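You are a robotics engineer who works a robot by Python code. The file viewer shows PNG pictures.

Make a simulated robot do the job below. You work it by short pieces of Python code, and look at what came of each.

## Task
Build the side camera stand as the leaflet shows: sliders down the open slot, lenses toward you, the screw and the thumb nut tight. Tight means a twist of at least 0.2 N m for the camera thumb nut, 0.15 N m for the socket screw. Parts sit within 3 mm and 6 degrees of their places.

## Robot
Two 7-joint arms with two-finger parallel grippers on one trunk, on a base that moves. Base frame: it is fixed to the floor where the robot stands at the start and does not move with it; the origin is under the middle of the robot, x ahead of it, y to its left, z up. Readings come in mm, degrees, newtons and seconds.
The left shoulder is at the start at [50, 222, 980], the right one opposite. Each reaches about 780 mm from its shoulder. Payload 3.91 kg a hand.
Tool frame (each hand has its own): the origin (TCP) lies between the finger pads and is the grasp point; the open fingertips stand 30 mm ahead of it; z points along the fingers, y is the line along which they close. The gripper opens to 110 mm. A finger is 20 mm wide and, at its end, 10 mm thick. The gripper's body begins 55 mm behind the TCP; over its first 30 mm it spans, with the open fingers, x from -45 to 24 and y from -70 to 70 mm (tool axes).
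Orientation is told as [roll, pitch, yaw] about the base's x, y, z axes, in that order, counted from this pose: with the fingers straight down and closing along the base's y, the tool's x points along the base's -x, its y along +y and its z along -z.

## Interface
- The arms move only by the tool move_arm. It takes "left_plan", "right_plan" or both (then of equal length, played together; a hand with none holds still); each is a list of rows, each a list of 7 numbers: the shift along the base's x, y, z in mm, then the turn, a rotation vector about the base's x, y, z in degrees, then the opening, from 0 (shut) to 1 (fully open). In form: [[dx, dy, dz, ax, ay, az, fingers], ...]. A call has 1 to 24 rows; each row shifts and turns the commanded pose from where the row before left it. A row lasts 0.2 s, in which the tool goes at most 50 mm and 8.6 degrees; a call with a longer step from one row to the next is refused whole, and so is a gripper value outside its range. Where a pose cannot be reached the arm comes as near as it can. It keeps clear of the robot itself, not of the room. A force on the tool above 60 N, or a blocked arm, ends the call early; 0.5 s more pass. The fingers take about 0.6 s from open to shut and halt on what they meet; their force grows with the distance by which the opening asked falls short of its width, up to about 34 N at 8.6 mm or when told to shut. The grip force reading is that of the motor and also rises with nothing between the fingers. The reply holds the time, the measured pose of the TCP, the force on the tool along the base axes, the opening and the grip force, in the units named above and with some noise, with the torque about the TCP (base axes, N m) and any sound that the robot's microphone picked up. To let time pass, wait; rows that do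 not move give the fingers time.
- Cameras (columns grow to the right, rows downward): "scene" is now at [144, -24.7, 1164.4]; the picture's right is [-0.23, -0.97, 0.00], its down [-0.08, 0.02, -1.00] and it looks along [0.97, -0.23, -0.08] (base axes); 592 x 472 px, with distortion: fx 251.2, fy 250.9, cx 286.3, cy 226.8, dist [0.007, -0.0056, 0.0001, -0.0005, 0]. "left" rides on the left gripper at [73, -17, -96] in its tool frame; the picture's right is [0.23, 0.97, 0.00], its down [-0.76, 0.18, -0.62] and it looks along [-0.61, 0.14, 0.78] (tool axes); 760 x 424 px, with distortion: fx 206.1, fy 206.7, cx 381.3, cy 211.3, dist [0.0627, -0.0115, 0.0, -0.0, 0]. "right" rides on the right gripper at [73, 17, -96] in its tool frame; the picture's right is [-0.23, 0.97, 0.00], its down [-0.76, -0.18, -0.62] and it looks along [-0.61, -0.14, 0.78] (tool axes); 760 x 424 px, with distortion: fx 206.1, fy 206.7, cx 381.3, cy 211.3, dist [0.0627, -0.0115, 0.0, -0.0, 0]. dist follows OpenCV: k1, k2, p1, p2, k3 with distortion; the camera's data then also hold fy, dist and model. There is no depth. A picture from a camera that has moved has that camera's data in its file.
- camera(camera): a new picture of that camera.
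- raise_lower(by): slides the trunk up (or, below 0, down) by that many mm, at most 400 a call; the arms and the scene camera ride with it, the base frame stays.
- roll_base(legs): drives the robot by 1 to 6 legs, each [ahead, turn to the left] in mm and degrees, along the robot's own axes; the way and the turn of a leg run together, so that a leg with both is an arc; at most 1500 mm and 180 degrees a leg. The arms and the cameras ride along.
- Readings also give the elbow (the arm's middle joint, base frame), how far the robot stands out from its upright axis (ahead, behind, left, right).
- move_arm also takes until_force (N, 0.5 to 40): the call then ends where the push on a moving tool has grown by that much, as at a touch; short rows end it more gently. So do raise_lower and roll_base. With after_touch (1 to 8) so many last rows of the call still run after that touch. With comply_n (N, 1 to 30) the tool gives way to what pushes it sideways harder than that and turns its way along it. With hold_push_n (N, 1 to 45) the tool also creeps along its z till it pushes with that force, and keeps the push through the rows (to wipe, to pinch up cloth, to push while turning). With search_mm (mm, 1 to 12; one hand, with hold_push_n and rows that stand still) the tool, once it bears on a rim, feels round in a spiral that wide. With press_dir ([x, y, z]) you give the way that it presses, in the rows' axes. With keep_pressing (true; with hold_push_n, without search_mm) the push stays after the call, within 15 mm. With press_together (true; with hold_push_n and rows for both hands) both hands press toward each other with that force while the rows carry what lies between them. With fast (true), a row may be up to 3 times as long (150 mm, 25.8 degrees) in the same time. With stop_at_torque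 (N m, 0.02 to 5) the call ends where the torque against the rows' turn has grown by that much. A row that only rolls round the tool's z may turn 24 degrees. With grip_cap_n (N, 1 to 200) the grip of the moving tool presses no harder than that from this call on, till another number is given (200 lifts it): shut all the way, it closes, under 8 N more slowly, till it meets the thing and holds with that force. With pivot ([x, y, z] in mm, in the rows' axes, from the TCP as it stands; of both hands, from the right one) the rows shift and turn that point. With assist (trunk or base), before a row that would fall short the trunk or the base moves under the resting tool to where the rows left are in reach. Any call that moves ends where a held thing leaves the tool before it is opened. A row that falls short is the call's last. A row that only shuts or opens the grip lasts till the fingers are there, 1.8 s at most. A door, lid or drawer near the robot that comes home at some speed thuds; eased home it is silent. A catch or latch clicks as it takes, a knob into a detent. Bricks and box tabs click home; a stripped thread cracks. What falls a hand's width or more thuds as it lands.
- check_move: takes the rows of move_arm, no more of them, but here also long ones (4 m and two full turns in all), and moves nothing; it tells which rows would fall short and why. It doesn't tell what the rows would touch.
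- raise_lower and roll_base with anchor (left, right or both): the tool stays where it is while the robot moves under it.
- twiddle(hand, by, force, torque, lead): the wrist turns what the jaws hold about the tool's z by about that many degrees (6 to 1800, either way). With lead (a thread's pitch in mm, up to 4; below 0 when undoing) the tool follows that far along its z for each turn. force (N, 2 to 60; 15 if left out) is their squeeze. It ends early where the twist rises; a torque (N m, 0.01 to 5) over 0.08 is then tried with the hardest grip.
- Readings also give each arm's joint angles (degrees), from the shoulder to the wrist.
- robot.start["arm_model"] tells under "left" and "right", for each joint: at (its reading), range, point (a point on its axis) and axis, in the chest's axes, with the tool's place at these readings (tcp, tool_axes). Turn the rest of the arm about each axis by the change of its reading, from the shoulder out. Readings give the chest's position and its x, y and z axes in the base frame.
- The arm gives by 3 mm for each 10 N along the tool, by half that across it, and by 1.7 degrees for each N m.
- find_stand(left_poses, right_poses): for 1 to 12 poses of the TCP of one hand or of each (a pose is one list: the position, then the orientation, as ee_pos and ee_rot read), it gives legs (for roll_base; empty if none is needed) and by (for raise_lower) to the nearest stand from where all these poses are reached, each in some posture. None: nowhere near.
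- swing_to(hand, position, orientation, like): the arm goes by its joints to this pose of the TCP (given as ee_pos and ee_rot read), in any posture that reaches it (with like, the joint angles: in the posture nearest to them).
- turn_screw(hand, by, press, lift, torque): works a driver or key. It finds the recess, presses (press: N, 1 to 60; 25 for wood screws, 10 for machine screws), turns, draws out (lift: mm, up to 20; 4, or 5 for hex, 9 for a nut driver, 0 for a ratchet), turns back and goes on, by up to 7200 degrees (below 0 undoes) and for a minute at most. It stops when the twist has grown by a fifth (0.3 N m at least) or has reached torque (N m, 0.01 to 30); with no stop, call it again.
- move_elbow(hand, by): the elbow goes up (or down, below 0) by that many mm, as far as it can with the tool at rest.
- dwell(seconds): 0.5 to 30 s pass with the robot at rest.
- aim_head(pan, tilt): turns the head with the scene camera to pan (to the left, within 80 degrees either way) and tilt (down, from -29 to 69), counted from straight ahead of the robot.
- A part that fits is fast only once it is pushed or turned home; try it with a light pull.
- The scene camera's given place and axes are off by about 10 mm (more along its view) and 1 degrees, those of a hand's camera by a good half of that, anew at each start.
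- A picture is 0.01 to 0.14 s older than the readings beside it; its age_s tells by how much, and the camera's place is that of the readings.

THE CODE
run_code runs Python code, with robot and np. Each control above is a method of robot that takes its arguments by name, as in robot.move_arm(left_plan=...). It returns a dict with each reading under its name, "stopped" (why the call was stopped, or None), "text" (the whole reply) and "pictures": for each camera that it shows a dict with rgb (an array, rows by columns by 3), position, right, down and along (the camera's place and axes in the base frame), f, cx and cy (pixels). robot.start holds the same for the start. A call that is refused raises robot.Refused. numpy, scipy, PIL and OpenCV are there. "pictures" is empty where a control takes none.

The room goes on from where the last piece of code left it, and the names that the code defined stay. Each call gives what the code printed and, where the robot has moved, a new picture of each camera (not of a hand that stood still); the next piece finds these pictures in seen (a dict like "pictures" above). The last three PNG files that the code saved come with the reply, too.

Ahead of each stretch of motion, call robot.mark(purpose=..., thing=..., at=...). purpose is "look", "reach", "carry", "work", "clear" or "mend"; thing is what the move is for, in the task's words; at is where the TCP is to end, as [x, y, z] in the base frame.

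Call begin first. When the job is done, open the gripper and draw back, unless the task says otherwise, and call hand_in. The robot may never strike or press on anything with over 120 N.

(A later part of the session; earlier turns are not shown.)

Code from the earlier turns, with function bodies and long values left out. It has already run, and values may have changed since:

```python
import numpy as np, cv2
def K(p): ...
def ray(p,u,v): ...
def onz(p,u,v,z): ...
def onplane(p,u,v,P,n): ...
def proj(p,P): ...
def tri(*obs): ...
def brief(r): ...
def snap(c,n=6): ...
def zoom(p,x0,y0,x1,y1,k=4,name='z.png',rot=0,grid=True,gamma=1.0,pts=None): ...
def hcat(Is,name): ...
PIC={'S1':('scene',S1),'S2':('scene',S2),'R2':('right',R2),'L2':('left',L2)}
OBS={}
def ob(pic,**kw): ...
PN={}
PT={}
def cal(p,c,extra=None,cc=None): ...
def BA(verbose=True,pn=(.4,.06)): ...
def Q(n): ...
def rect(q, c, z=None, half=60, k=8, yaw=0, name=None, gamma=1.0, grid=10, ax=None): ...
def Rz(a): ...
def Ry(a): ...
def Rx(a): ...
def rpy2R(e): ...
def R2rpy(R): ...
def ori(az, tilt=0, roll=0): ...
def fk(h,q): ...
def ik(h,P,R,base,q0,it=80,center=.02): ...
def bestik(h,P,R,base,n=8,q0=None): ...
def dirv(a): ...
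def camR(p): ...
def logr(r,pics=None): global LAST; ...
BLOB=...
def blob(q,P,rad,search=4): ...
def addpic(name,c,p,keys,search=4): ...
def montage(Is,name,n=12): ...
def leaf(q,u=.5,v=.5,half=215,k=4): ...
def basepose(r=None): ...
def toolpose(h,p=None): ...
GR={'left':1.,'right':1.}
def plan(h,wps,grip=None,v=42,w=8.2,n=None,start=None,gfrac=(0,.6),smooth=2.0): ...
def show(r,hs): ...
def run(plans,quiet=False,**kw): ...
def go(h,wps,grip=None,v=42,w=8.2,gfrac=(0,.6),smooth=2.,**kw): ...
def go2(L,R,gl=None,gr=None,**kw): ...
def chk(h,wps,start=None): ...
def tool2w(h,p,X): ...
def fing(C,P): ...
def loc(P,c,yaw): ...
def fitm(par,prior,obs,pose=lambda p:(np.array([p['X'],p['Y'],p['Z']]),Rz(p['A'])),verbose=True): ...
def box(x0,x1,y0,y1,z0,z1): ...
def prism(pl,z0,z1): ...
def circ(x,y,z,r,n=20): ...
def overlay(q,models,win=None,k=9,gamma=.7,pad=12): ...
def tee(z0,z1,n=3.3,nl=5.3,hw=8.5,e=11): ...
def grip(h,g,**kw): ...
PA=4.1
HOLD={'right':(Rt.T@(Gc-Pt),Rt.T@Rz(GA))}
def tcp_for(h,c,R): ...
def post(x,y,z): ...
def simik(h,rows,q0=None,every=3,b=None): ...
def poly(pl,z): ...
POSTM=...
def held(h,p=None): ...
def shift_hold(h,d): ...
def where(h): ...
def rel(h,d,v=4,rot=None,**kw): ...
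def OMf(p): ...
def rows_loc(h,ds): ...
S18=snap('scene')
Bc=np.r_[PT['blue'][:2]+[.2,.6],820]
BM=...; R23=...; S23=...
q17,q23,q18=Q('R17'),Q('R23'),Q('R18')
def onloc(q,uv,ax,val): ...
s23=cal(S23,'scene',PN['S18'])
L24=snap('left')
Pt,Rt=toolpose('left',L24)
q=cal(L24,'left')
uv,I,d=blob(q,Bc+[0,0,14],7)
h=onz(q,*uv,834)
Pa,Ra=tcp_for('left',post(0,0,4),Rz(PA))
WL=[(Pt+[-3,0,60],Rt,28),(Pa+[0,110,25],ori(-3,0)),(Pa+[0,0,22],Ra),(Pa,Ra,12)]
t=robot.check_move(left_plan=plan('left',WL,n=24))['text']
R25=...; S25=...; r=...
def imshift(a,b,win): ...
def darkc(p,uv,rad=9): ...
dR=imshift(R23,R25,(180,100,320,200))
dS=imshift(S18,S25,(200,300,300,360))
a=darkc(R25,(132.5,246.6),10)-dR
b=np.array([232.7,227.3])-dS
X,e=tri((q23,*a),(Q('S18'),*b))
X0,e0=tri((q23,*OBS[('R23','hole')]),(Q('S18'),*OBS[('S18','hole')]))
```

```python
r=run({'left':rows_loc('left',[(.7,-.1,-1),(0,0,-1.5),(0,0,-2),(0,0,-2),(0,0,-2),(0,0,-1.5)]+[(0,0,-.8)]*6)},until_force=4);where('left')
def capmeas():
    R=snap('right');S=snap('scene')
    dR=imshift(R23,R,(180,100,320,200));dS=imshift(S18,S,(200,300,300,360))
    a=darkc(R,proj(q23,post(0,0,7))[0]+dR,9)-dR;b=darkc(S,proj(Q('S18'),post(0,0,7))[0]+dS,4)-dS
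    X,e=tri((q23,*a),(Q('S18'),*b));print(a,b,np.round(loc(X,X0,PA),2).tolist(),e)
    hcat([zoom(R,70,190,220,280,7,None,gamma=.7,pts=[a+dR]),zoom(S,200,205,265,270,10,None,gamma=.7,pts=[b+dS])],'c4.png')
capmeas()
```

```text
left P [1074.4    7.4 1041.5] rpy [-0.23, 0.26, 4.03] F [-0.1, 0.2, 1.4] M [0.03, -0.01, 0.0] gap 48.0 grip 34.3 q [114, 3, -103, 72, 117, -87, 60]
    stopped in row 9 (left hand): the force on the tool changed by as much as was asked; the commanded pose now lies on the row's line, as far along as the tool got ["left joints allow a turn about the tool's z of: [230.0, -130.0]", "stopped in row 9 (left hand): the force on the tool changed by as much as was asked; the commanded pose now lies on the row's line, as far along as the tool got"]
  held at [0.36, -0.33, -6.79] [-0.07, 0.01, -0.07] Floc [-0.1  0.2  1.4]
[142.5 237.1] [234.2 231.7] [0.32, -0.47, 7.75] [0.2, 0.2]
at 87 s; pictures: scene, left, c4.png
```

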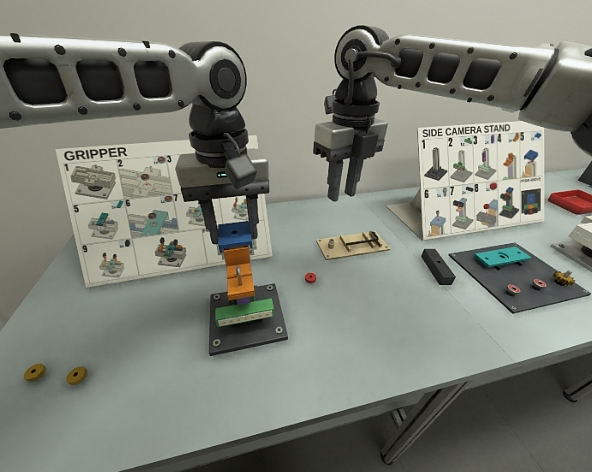

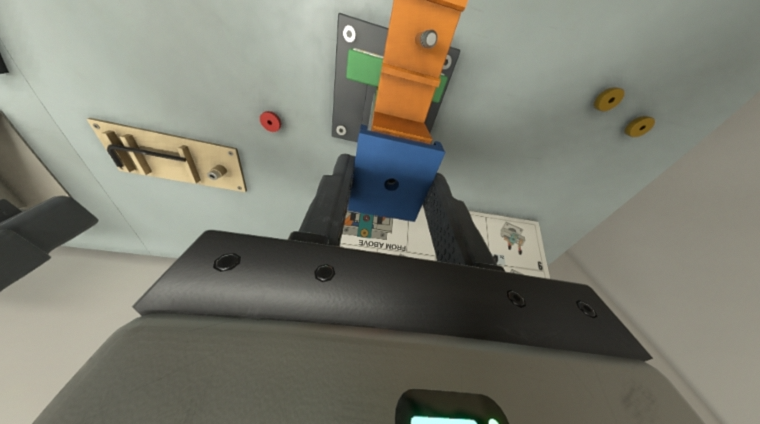

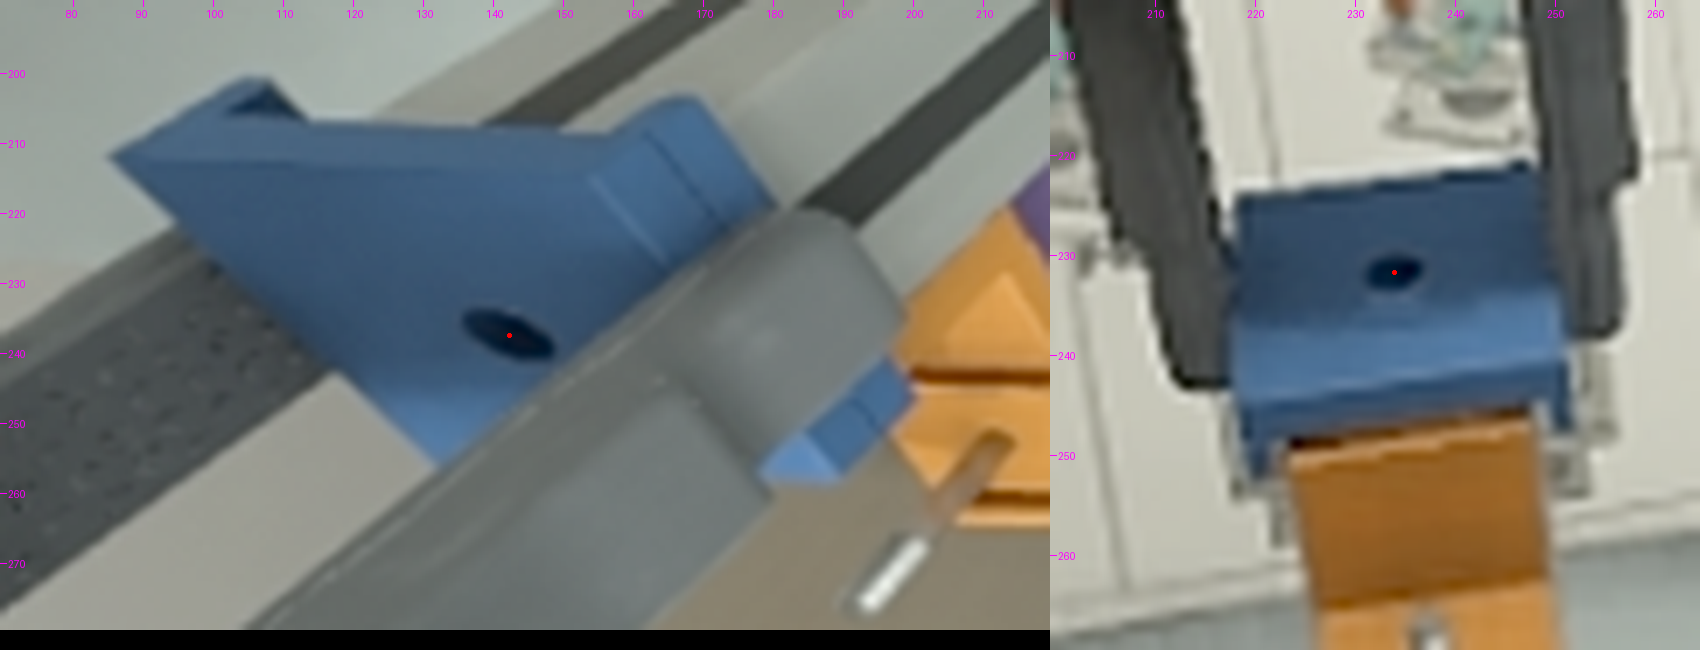

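```python
P,R=toolpose('left');SC=PT['screw'].copy();Rs=ori(268,0);Ps=SC+[0,0,23.8]
WL=[(P+[0,0,35],R,20),([1030,232,1078],ori(-15,0))];WR=[(Ps+[0,0,70],Rs),(Ps+[0,0,16],Rs,20)]
t=robot.check_move(right_plan=plan('right',WR,n=24),left_plan=plan('left',WL,n=24))['text'];print(t)
if t.startswith('every'):
    robot.mark(purpose="clear",thing="blue cap",at=[1030,232,1078])
    r=grip('left',.58,quiet=True);capmeas()
    robot.mark(purpose="reach",thing="socket screw",at=Ps.tolist())
    r=go2(WL,WR);print(Ps)
    L26=snap('left');R26=snap('right');S26=snap('scene')
    SM=circ(0,0,0,6.5)+circ(0,0,-8,6.5)+circ(0,0,0,3.3)
    hcat([overlay(cal(R26,'right'),[(SM,SC,np.eye(3))],(335,130,430,215),10),overlay(cal(R26,'right'),[],(335,130,430,215),10)],'s1.png')
```

```text
every row is in reach
[142.7 237. ] [234.2 231.7] [0.36, -0.54, 7.69] [0.1, 0.1]
left P [1029.5  233.7 1078.5] rpy [-0.12, 0.11, -14.57] F [-0.8, 0.0, 0.3] M [-0.01, -0.02, 0.01] gap 64.1 grip 0.1 q [119, 42, -102, 94, 112, -96, 27]
right P [1240.1 -217.3  886.5] rpy [-0.03, -0.09, -92.16] F [-0.4, 0.6, -0.2] M [0.03, -0.01, -0.02] gap 28.9 grip 0.1 q [91, 32, -103, 53, -82, 81, -58]
    None ["left joints allow a turn about the tool's z of: [200.0, -150.0]", "right joints allow a turn about the tool's z of: [230.0, -110.0]"]
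[1239.6 -218.1  870.2]
at 90 s; pictures: scene, right, left, c4.png, s1.png
```

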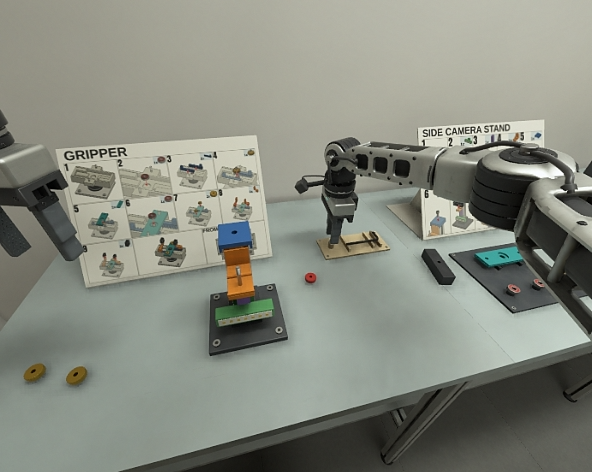

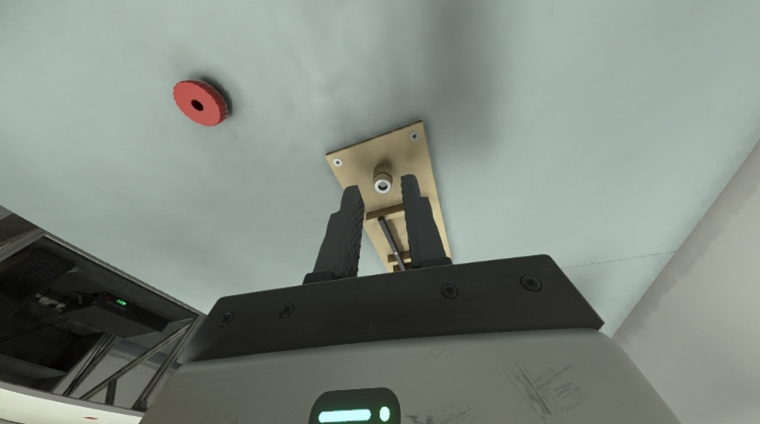

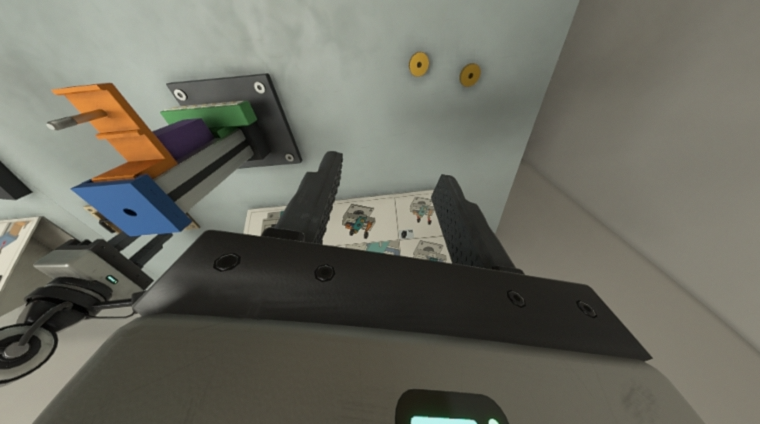

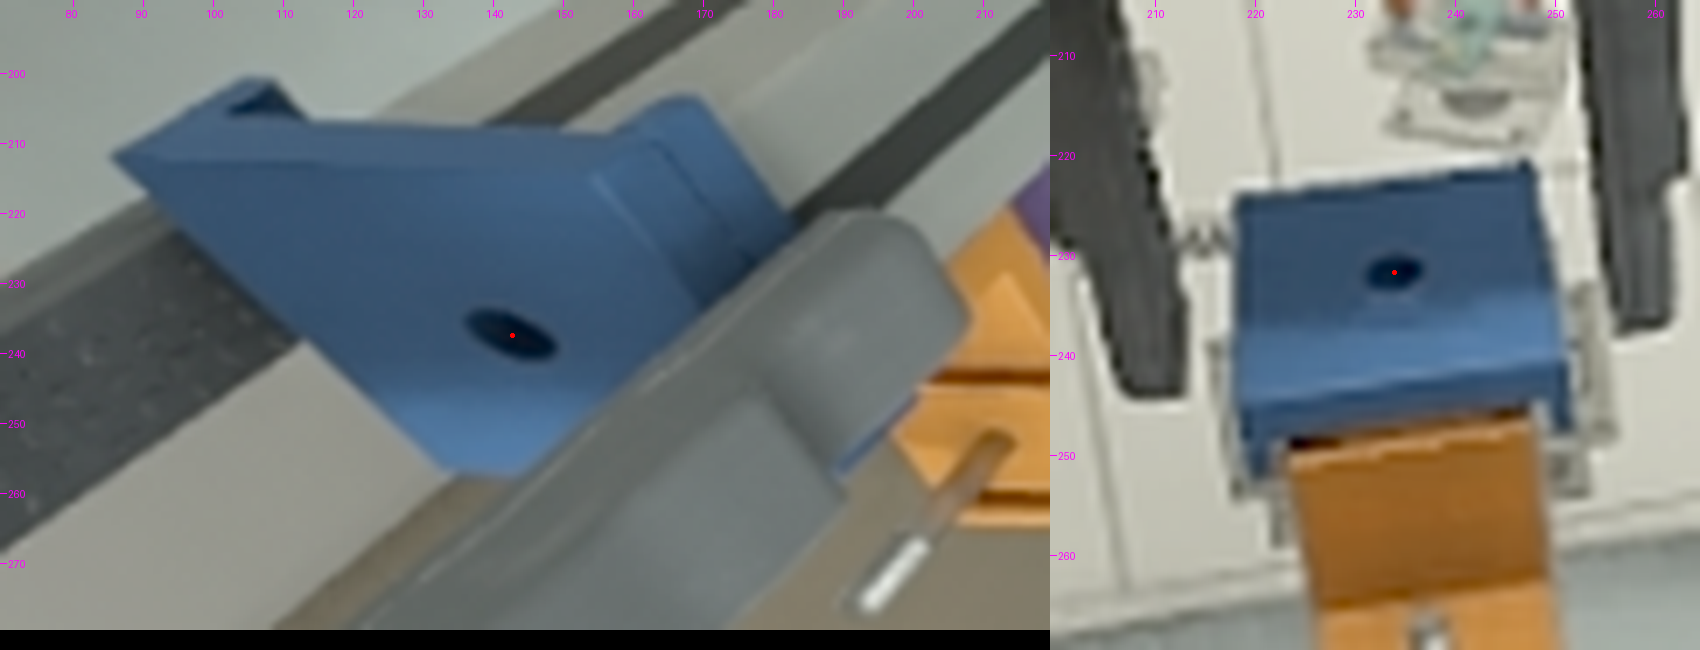

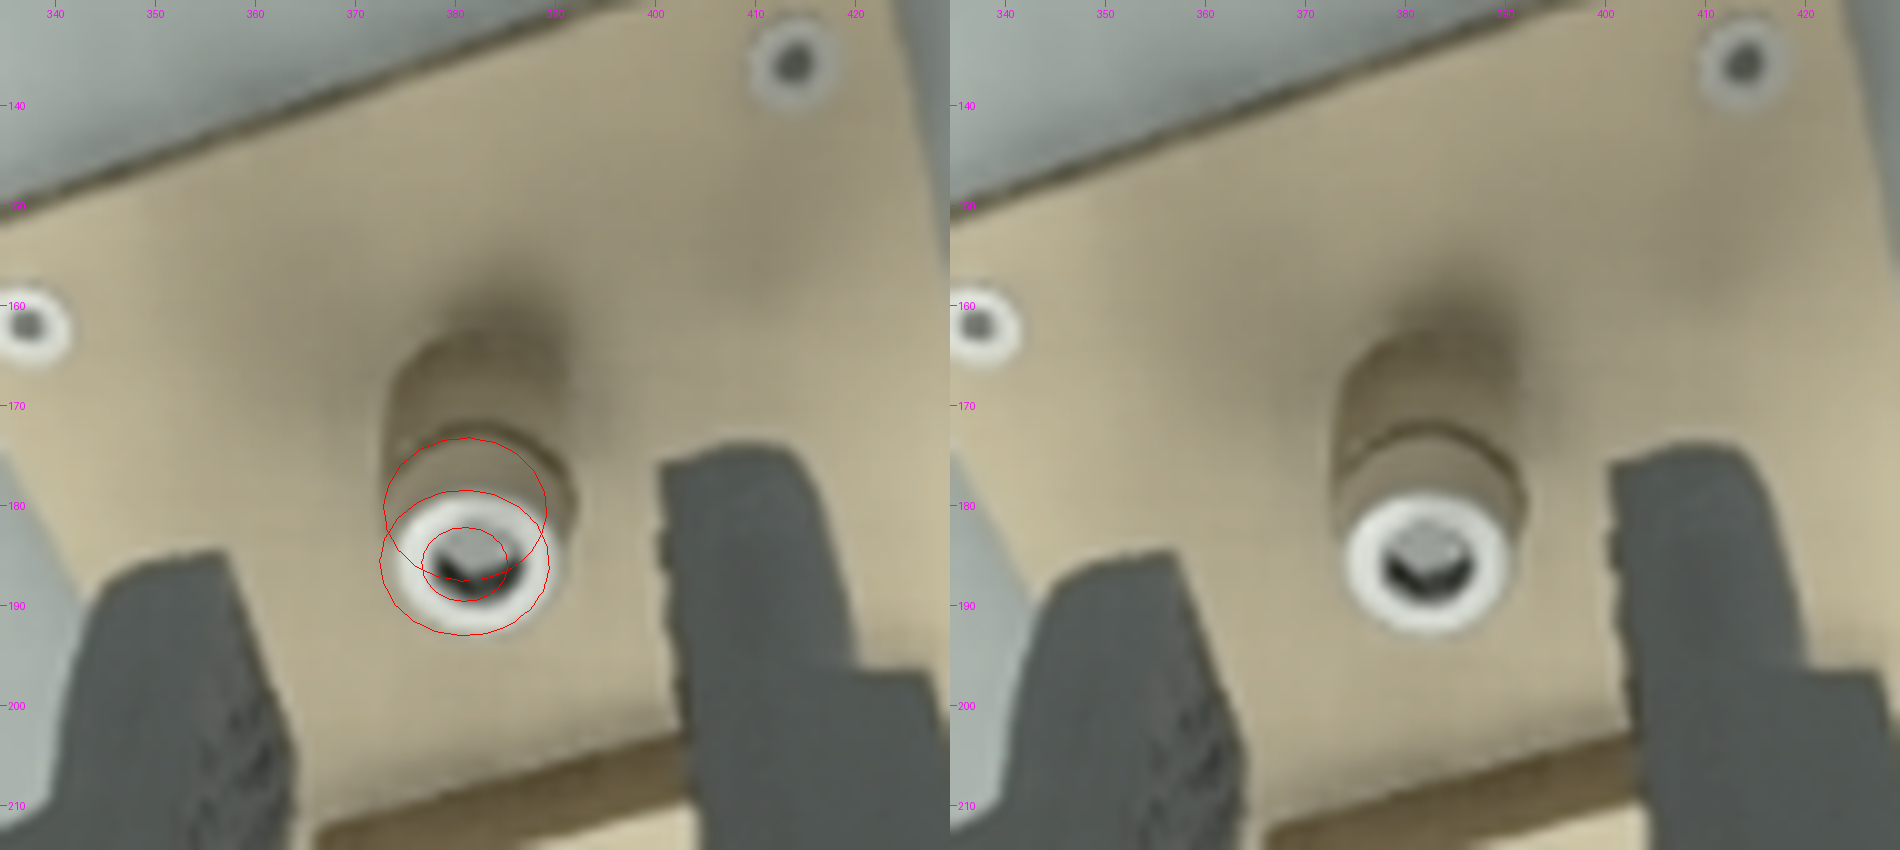

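```python
Is=addpic('R26','right',R26,['tFL','tBL','red'],3)
ob('R26',screw=(382.3,185.7),tFL=(337.3,162.1),tBL=(413.8,135.8),red=tuple(darkc(R26,(197,105),10)))
def truepose(h,name):
    p=PIC[name][1];P,R=toolpose(h,p);a=cal(p,h);b=Q(name);D=camR(b)@camR(a).T
    return b['position']+D@(P-a['position']),D@R
PT['cap']=post(.3,-.5,7.7);BLOB['cap']=4
Is+=addpic('L26','left',L26,['bFL','bFR','bBL','g1','g2'],3);ob('L26',cap=tuple(darkc(L26,(130,212),11)))
ob('R23',cap=(142.7,237.));ob('S18',cap=(234.2,231.7))
ob('L15',screw=(238.4,124.7))
BA(False,pn=(.5,.1));print(PT['screw'],PT['red'],PT['hole'],PT['cap'])
P,R=truepose('right','R26');print(P,R2rpy(R),R.T@(PT['screw']-P))
hcat([zoom(L26,30,70,220,240,7,None,gamma=.8),zoom(R23,400,20,435,55,12,None,pts=proj(Q('R23'),PT['screw']))],'s2.png')
```

```text
[1239.8 -218.   847. ] [1137.8 -139.4  832.2] [1072.8    8.  1016. ] [1073.3    7.5 1023.6]
[1239.4 -217.3  886.6] [ -0.1  -0.1 -92.1] [-0.6  0.5 39.6]
at 90 s; pictures: s2.png
```

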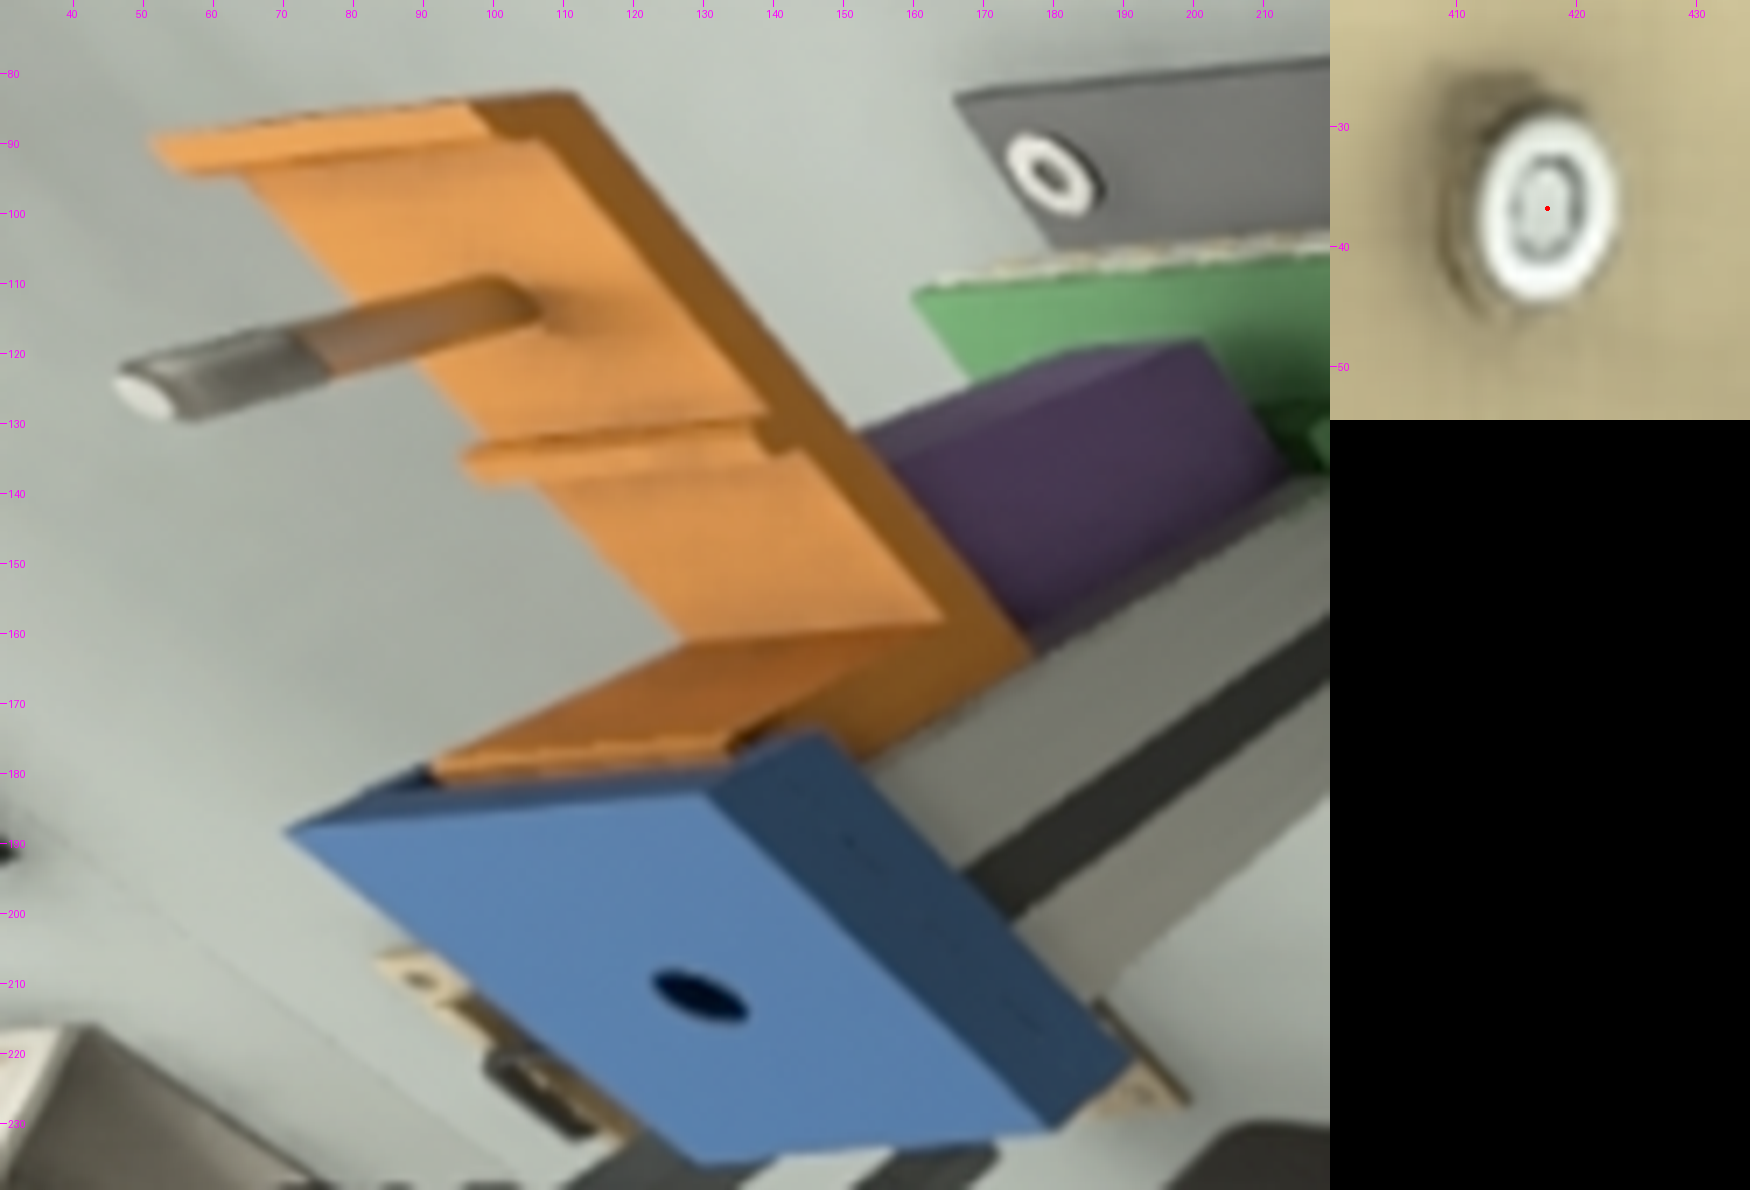

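```python
def relw(h,d,v=6,grip=None,**kw):
    P,R=toolpose(h);return run({h:plan(h,[(P+np.array(d,float),R)],grip,v=v,start=(P,R))},**kw)
r=relw('right',[.4,-.7,-16.1]);r=grip('right',0)
R27=snap('right');zoom(R27,345,155,420,225,10,'s3.png',gamma=.7,pts=proj(cal(R27,'right'),tool2w('right',R27,[0,0,23.5])))
if 10<r['right_finger_gap']<13.8:
    robot.mark(purpose="carry",thing="socket screw",at=post(0,0,45).tolist())
    r=relw('right',[0,0,24],v=5,until_force=8)
    R28=snap('right');zoom(R28,345,145,420,225,10,'s4.png',gamma=.7,pts=proj(cal(R28,'right'),tool2w('right',R28,[[0,0,23.5],[0,0,31.5],[0,0,45.5]])))
```

```text
right P [1240.2 -218.6  870.6] rpy [-0.09, -0.12, -92.18] F [0.4, -1.1, 0.4] M [0.0, -0.03, -0.01] gap 28.9 grip 0.0 q [89, 32, -103, 52, -82, 79, -59]
    None ["right joints allow a turn about the tool's z of: [230.0, -110.0]"]
right P [1240.3 -218.8  870.6] rpy [-0.05, -0.12, -92.19] F [-0.1, 0.4, 0.2] M [0.01, -0.06, 0.02] gap 15.7 grip 34.0 q [89, 32, -103, 52, -82, 79, -59]
    None ['left_mean force: [0.07, -0.05, 0.2]', 'right_mean force: [0.55, 0.04, -0.21]', "right joints allow a turn about the tool's z of: [230.0, -110.0]"]
at 92 s; pictures: scene, right, s3.png
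```

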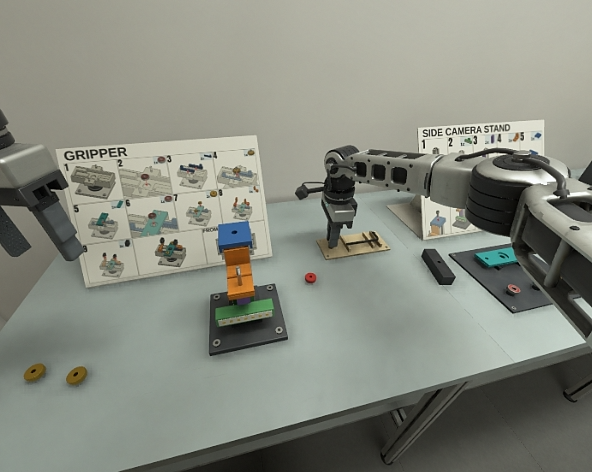

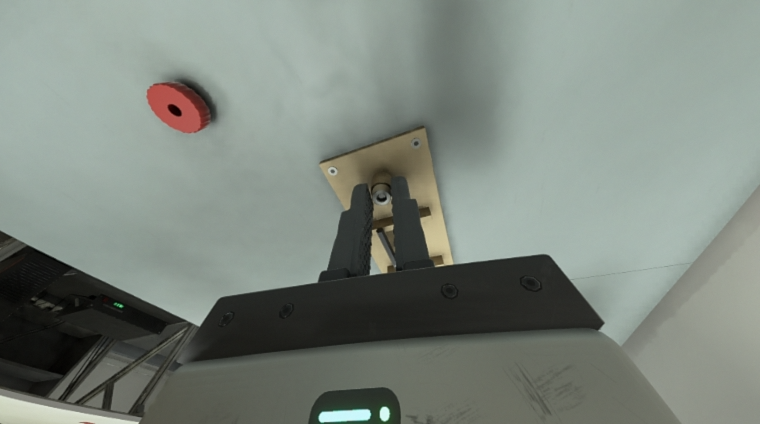

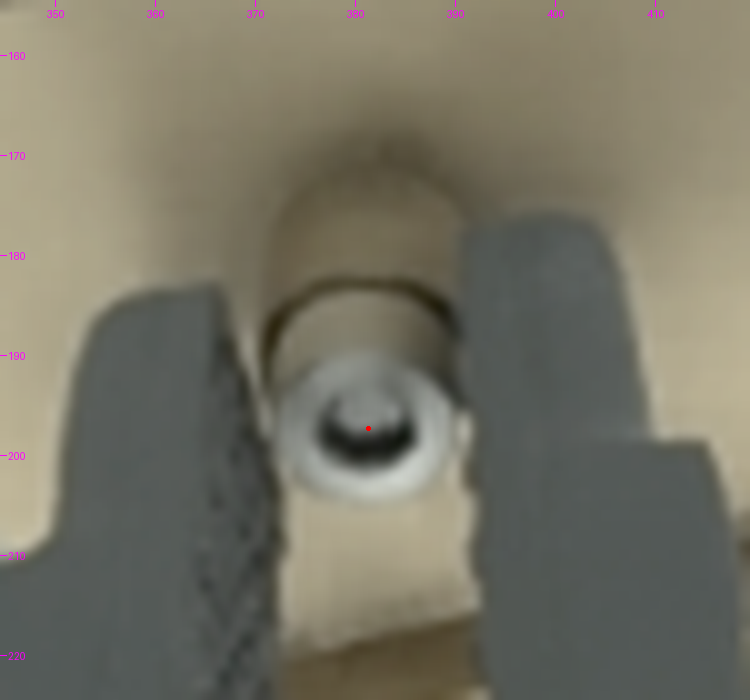

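```python
robot.mark(purpose="mend",thing="socket screw",at=[1240,-218.3,872.3])
r=run({'right':[[0,0,0,0,0,0,.19],[0,0,1.7,0,0,0,.19],[0,0,0,0,0,0,.19],[0,0,0,0,0,0,0]]})
R27=snap('right');zoom(R27,345,155,420,225,10,'s3.png',gamma=.7,pts=proj(cal(R27,'right'),tool2w('right',R27,[0,0,25.2])))
```

```text
right P [1240.3 -219.6  873.1] rpy [0.01, -0.13, -92.23] F [0.5, -0.4, -0.8] M [0.0, 0.03, -0.03] gap 12.1 grip 34.1 q [90, 32, -103, 52, -82, 79, -59]
    None ['left_mean force: [-0.23, 0.14, -0.11]', 'right_mean force: [0.21, -0.19, -0.1]', "right joints allow a turn about the tool's z of: [230.0, -110.0]"]
at 94 s; pictures: scene, right, s3.png
```

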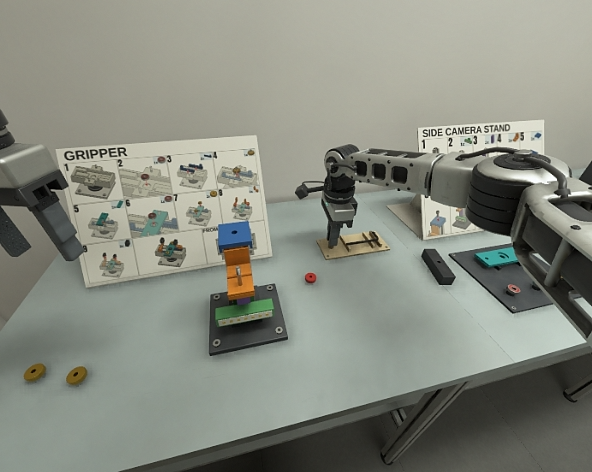

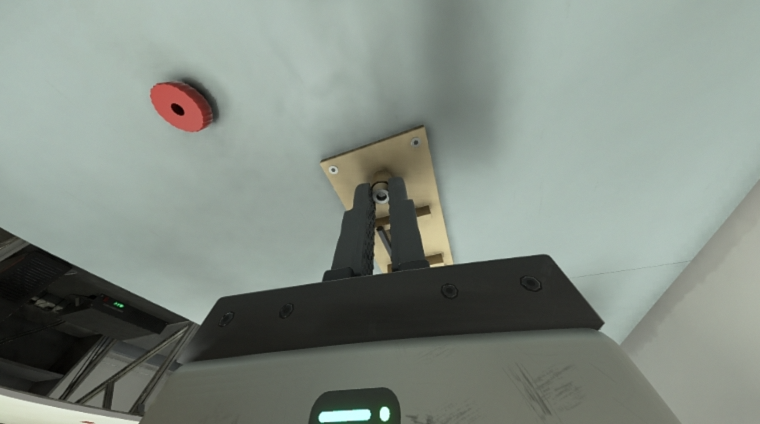

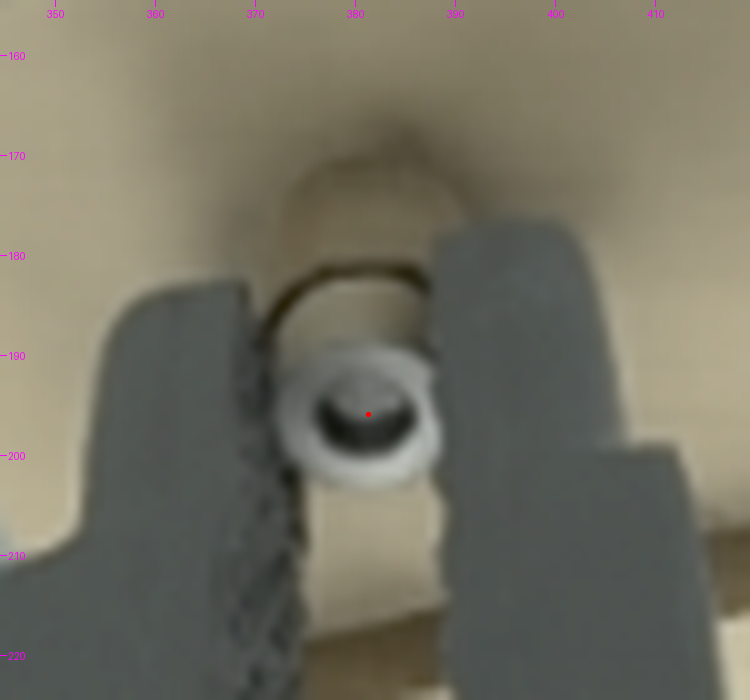

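```python
robot.mark(purpose="carry",thing="socket screw",at=post(0,0,47).tolist())
r=relw('right',[0,0,24],v=5,until_force=8)
R28=snap('right');zoom(R28,345,145,420,225,10,'s4.png',gamma=.7,pts=proj(cal(R28,'right'),tool2w('right',R28,[[0,0,25.2],[0,0,33.2],[0,0,47],[4,0,47]])))
```

```text
right P [1239.7 -219.5  896. ] rpy [-0.02, -0.04, -92.29] F [-0.3, -0.1, 0.0] M [0.02, 0.0, 0.03] gap 12.1 grip 34.2 q [92, 33, -102, 54, -82, 82, -58]
    None ["right joints allow a turn about the tool's z of: [230.0, -110.0]"]
at 96 s; pictures: scene, right, s4.png
```

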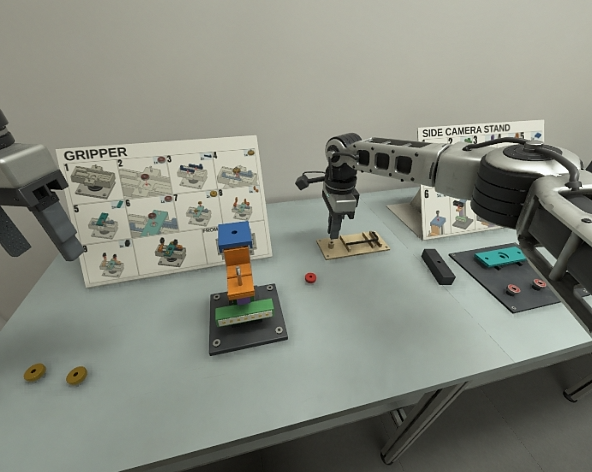

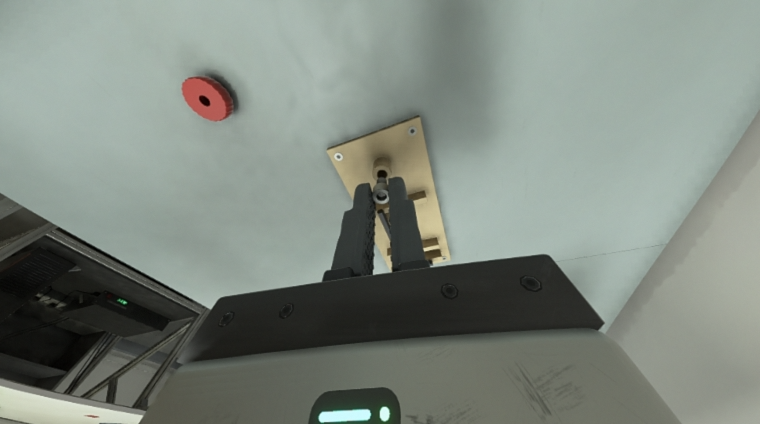

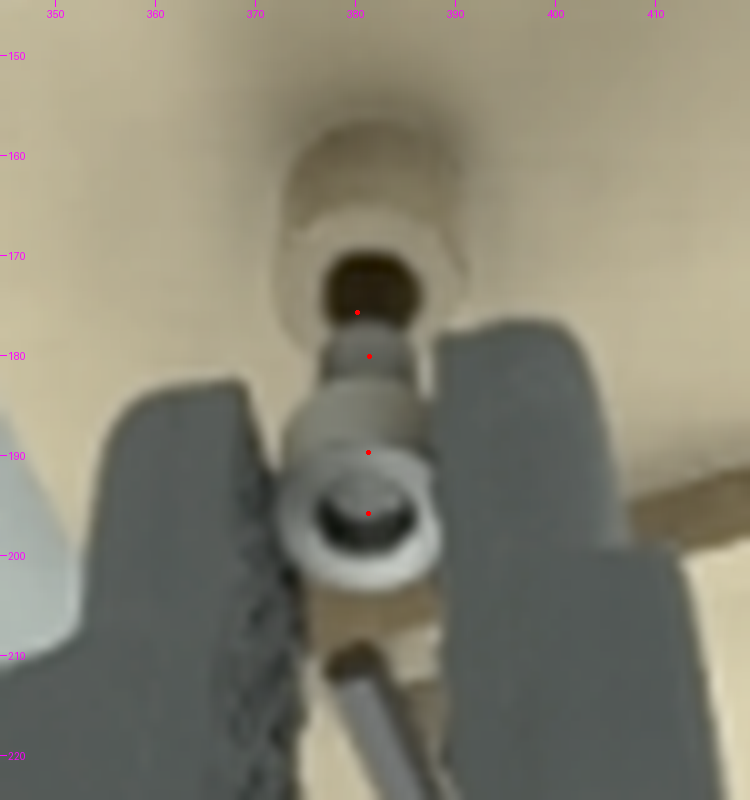

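```python
Pt,Rt=toolpose('right');Ra=ori(335,0);AX=(PT['hole']+PT['cap'])/2;Pa=np.r_[AX[:2],1074.5]
WR=[(Pt+[-5,0,50],Rt,30),(Pa+[40,-70,22],ori(322,0)),(Pa+[0,0,22],Ra),(Pa,Ra,12)]
t=robot.check_move(right_plan=plan('right',WR,n=24))['text'];print(t)
if t.startswith('every'):
    r=go('right',WR);print(Pa)
    R29=snap('right');L29=snap('left');S29=snap('scene')
    SM=circ(0,0,25.2,6.5)+circ(0,0,33.2,6.5)+circ(0,0,46,3.8);P,R=toolpose('right')
    m=[(SM,P,R),(circ(0,0,0,4.4),PT['cap'],np.eye(3))]
    l29=dict(Q('L26'),rgb=L29['rgb']);s29=dict(Q('S18'),rgb=S29['rgb']);print(imshift(L26,L29,(40,70,150,150)),imshift(S18,S29,(200,300,300,360)))
    hcat([overlay(cal(R29,'right'),m,(360,160,405,210),12),overlay(l29,m,(80,190,150,245),11),overlay(s29,m,(215,200,250,245),13)],'s5.png')
    hcat([overlay(cal(R29,'right'),[],(360,160,405,210),12),overlay(l29,[],(80,190,150,245),11),overlay(s29,[],(215,200,250,245),13)],'s6.png')
```

```text
every row is in reach
right P [1072.4    9.5 1074.7] rpy [0.11, -0.01, -24.9] F [0.5, -0.2, -0.3] M [0.03, 0.0, -0.01] gap 12.1 grip 34.1 q [111, 16, -92, 81, -71, 97, -80]
    None ["right joints allow a turn about the tool's z of: [280.0, -90.0]"]
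[1073.     7.7 1074.5]
[ 1.  -0.1] [ 0.3 -0.1]
at 99 s; pictures: scene, right, s5.png, s6.png
```

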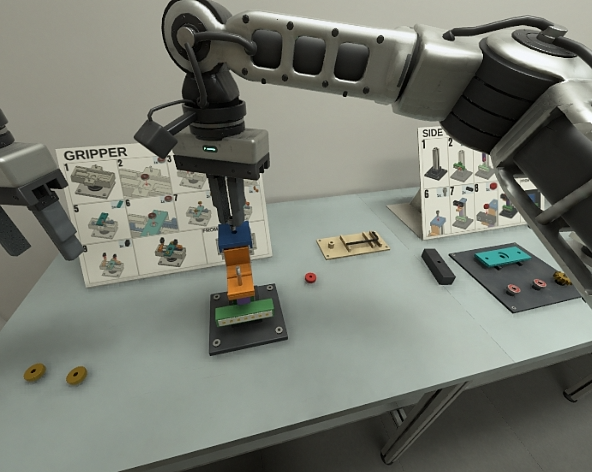

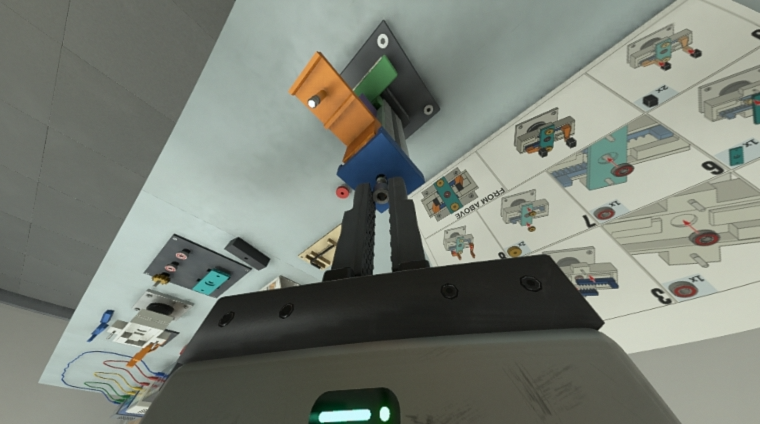

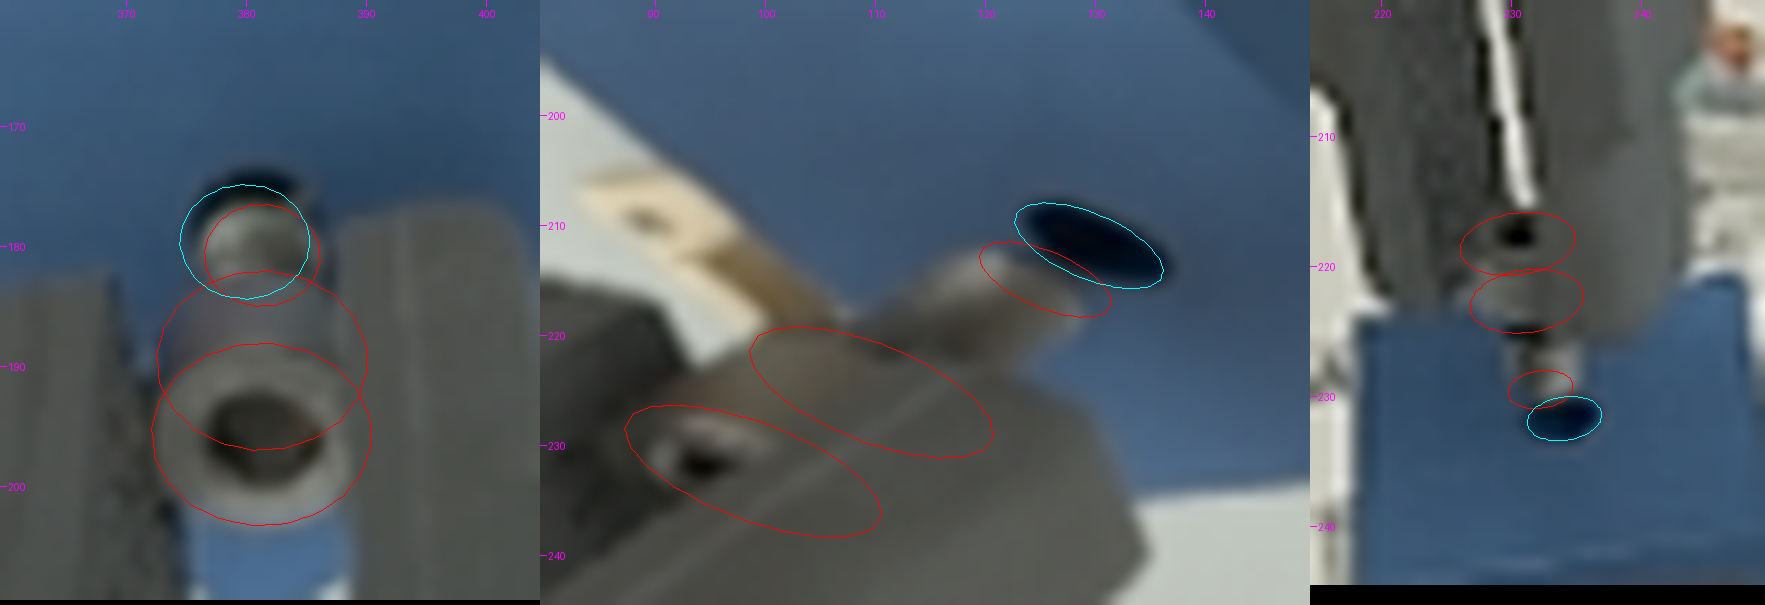

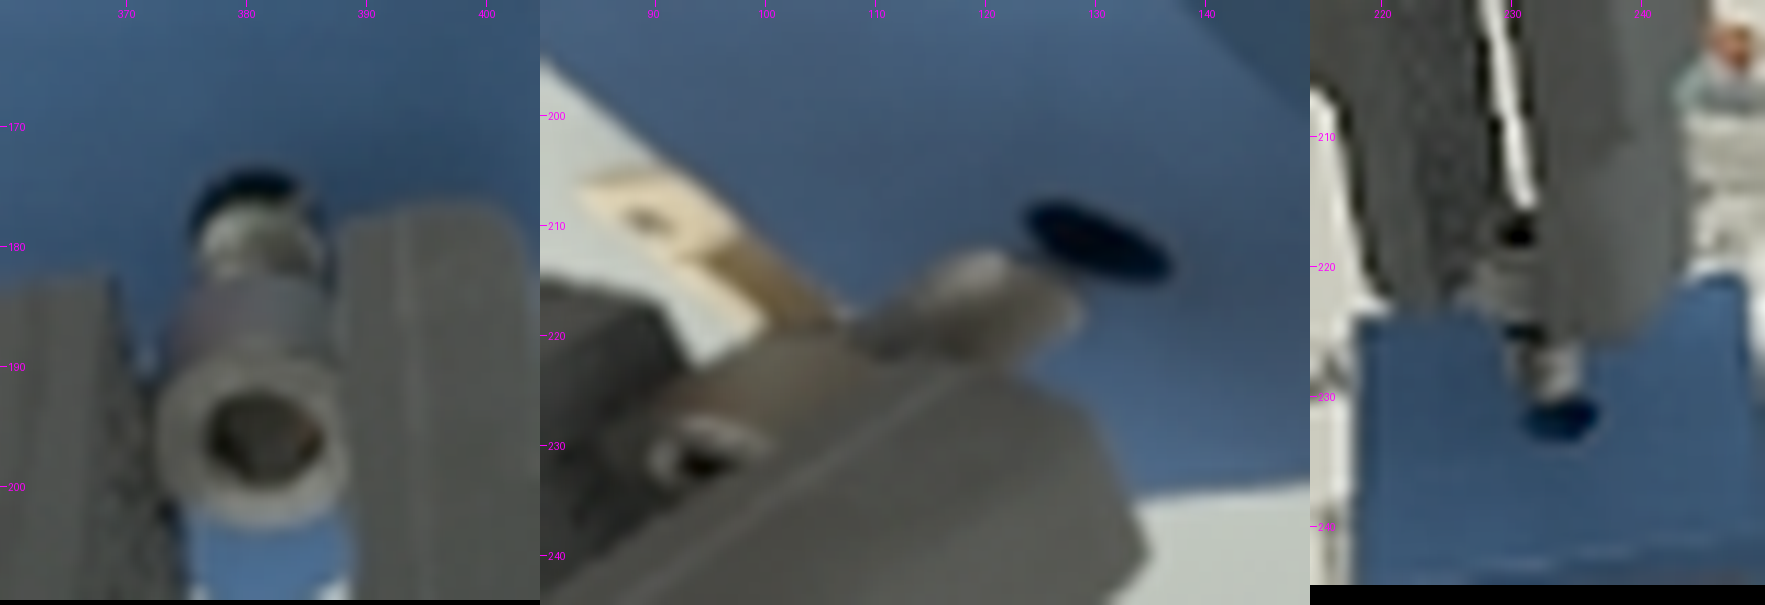

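```python
def jac(q,P):return np.array([(proj(q,P+d)[0]-proj(q,P-d)[0])/2 for d in np.eye(3)]).T
def delta(P,obs):
    J=np.vstack([jac(q,P) for q,_,_ in obs]);d=np.concatenate([np.array(a)-b for _,a,b in obs]);x=np.linalg.lstsq(J,d,rcond=None)[0];print(np.round(x,2).tolist(),np.round(J@x-d,2).tolist());return x
d=delta(PT['cap']+[0,0,3],[(cal(R29,'right'),(381.3,180.5),(380.7,178.4)),(l29,(123.3,215.6),(130.4,211.6)),(s29,(232.9,229.0),(233.8,231.7))])
```

```text
[-1.17, 1.27, 6.51] [-0.3, 0.25, 0.13, -0.18, -0.46, -0.16]
at 99 s; pictures: none, as the robot has not moved
```

```python
def rows_w(h,ds):return [[float(x) for x in d]+[0,0,0,GR[h]] for d in ds]
r=run({'right':rows_w('right',[(1.0,-1.1,-1.5),(0,0,-2),(0,0,-1.5)]+[(0,0,-1)]*12)},until_force=3)
def views(name):
    global Rv,Lv,Sv
    Rv=snap('right',4);Lv=snap('left',4);Sv=snap('scene',4)
    hcat([zoom(Rv,355,160,410,215,11,None,gamma=.7),zoom(Lv,85,185,160,245,10,None,gamma=.7),zoom(Sv,213,205,255,255,11,None,gamma=.7)],name)
views('s7.png')
```

```text
right P [1073.4    8.1 1062.5] rpy [0.18, -0.01, -25.02] F [-0.6, 0.6, 0.6] M [0.0, -0.01, 0.0] gap 12.1 grip 33.6 q [110, 17, -93, 82, -72, 96, -80]
    stopped in row 13 (right hand): the force on the tool changed by as much as was asked; the commanded pose now lies on the row's line, as far along as the tool got ["right joints allow a turn about the tool's z of: [280.0, -90.0]", "stopped in row 13 (right hand): the force on the tool changed by as much as was asked; the commanded pose now lies on the row's line, as far along as the tool got"]
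at 102 s; pictures: scene, right, s7.png
```

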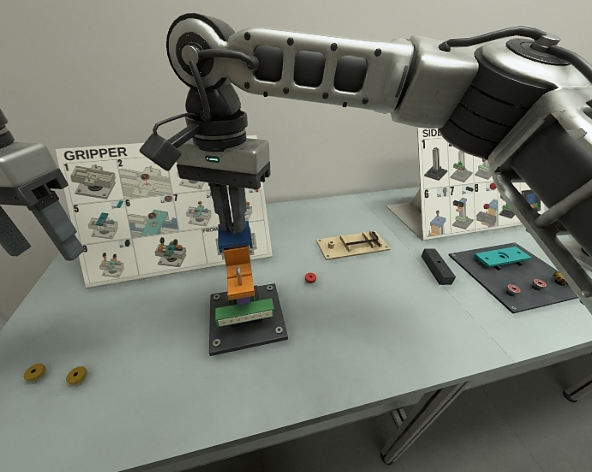

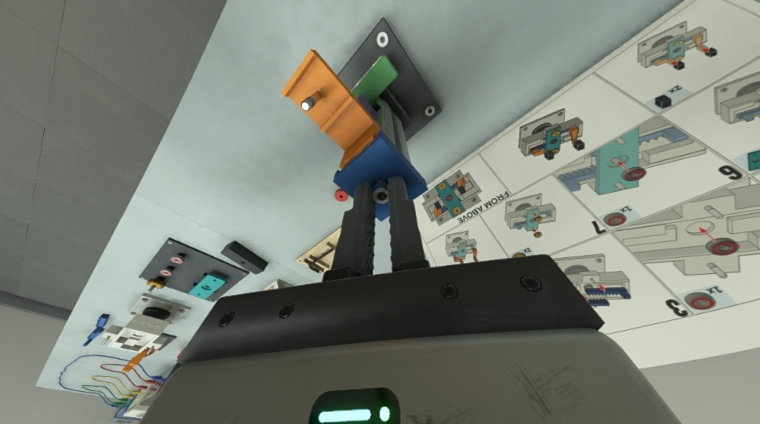

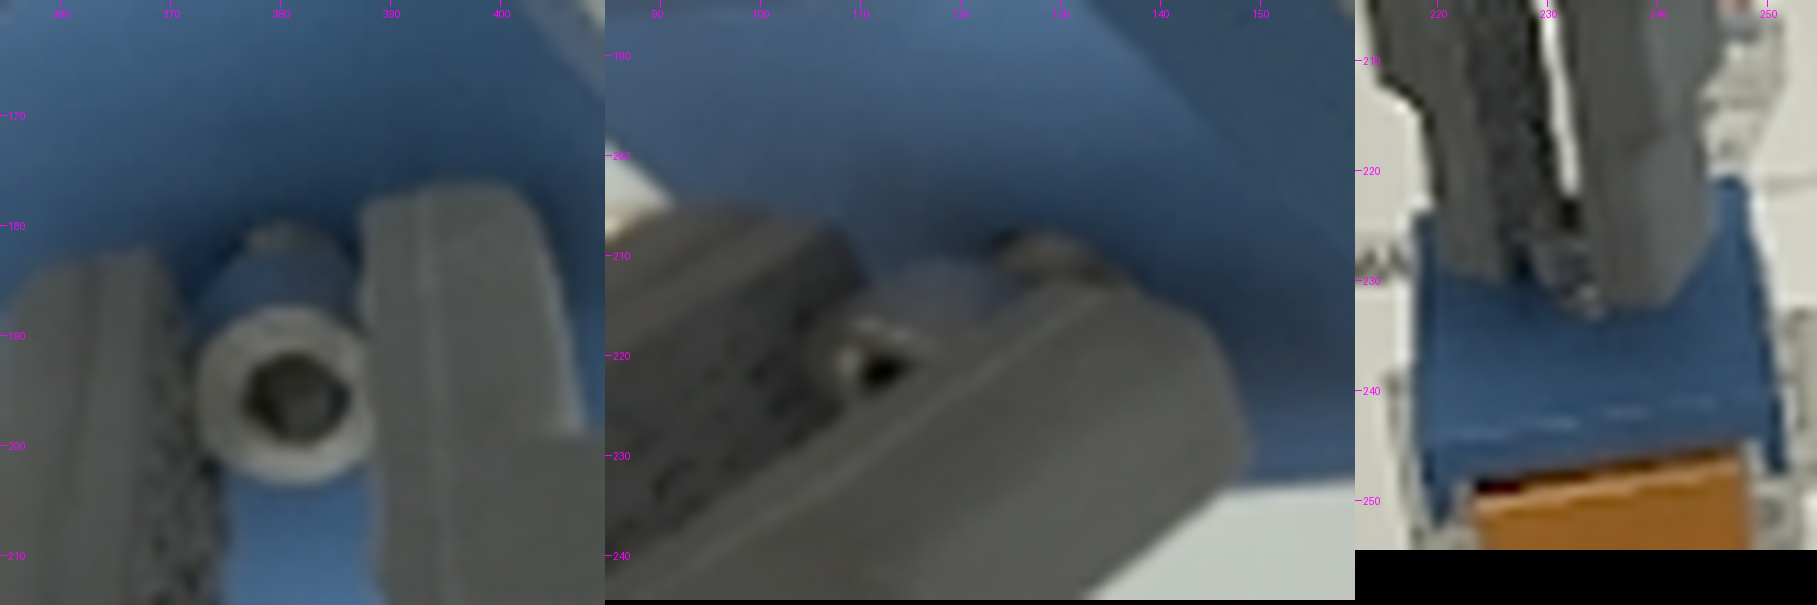

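```python
robot.mark(purpose="work",thing="socket screw",at=[1073,8,1056.5])
def rollrows(h,deg,step=18):
    n=int(np.ceil(abs(deg)/step));return [[0,0,0,0,0,-deg/n,GR[h]] for _ in range(n)]
r=run({'right':rollrows('right',180)},hold_push_n=3,stop_at_torque=.12)
views('s8.png')
```

```text
right P [1072.     8.  1061.5] rpy [0.04, 0.03, 154.96] F [-3.1, 3.4, 3.2] M [0.08, 0.08, 0.04] gap 12.0 grip 33.7 q [121, 15, -109, 82, -59, 85, 95]
    None ["right joints allow a turn about the tool's z of: [100.0, -270.0]"]
at 104 s; pictures: scene, right, s8.png
```

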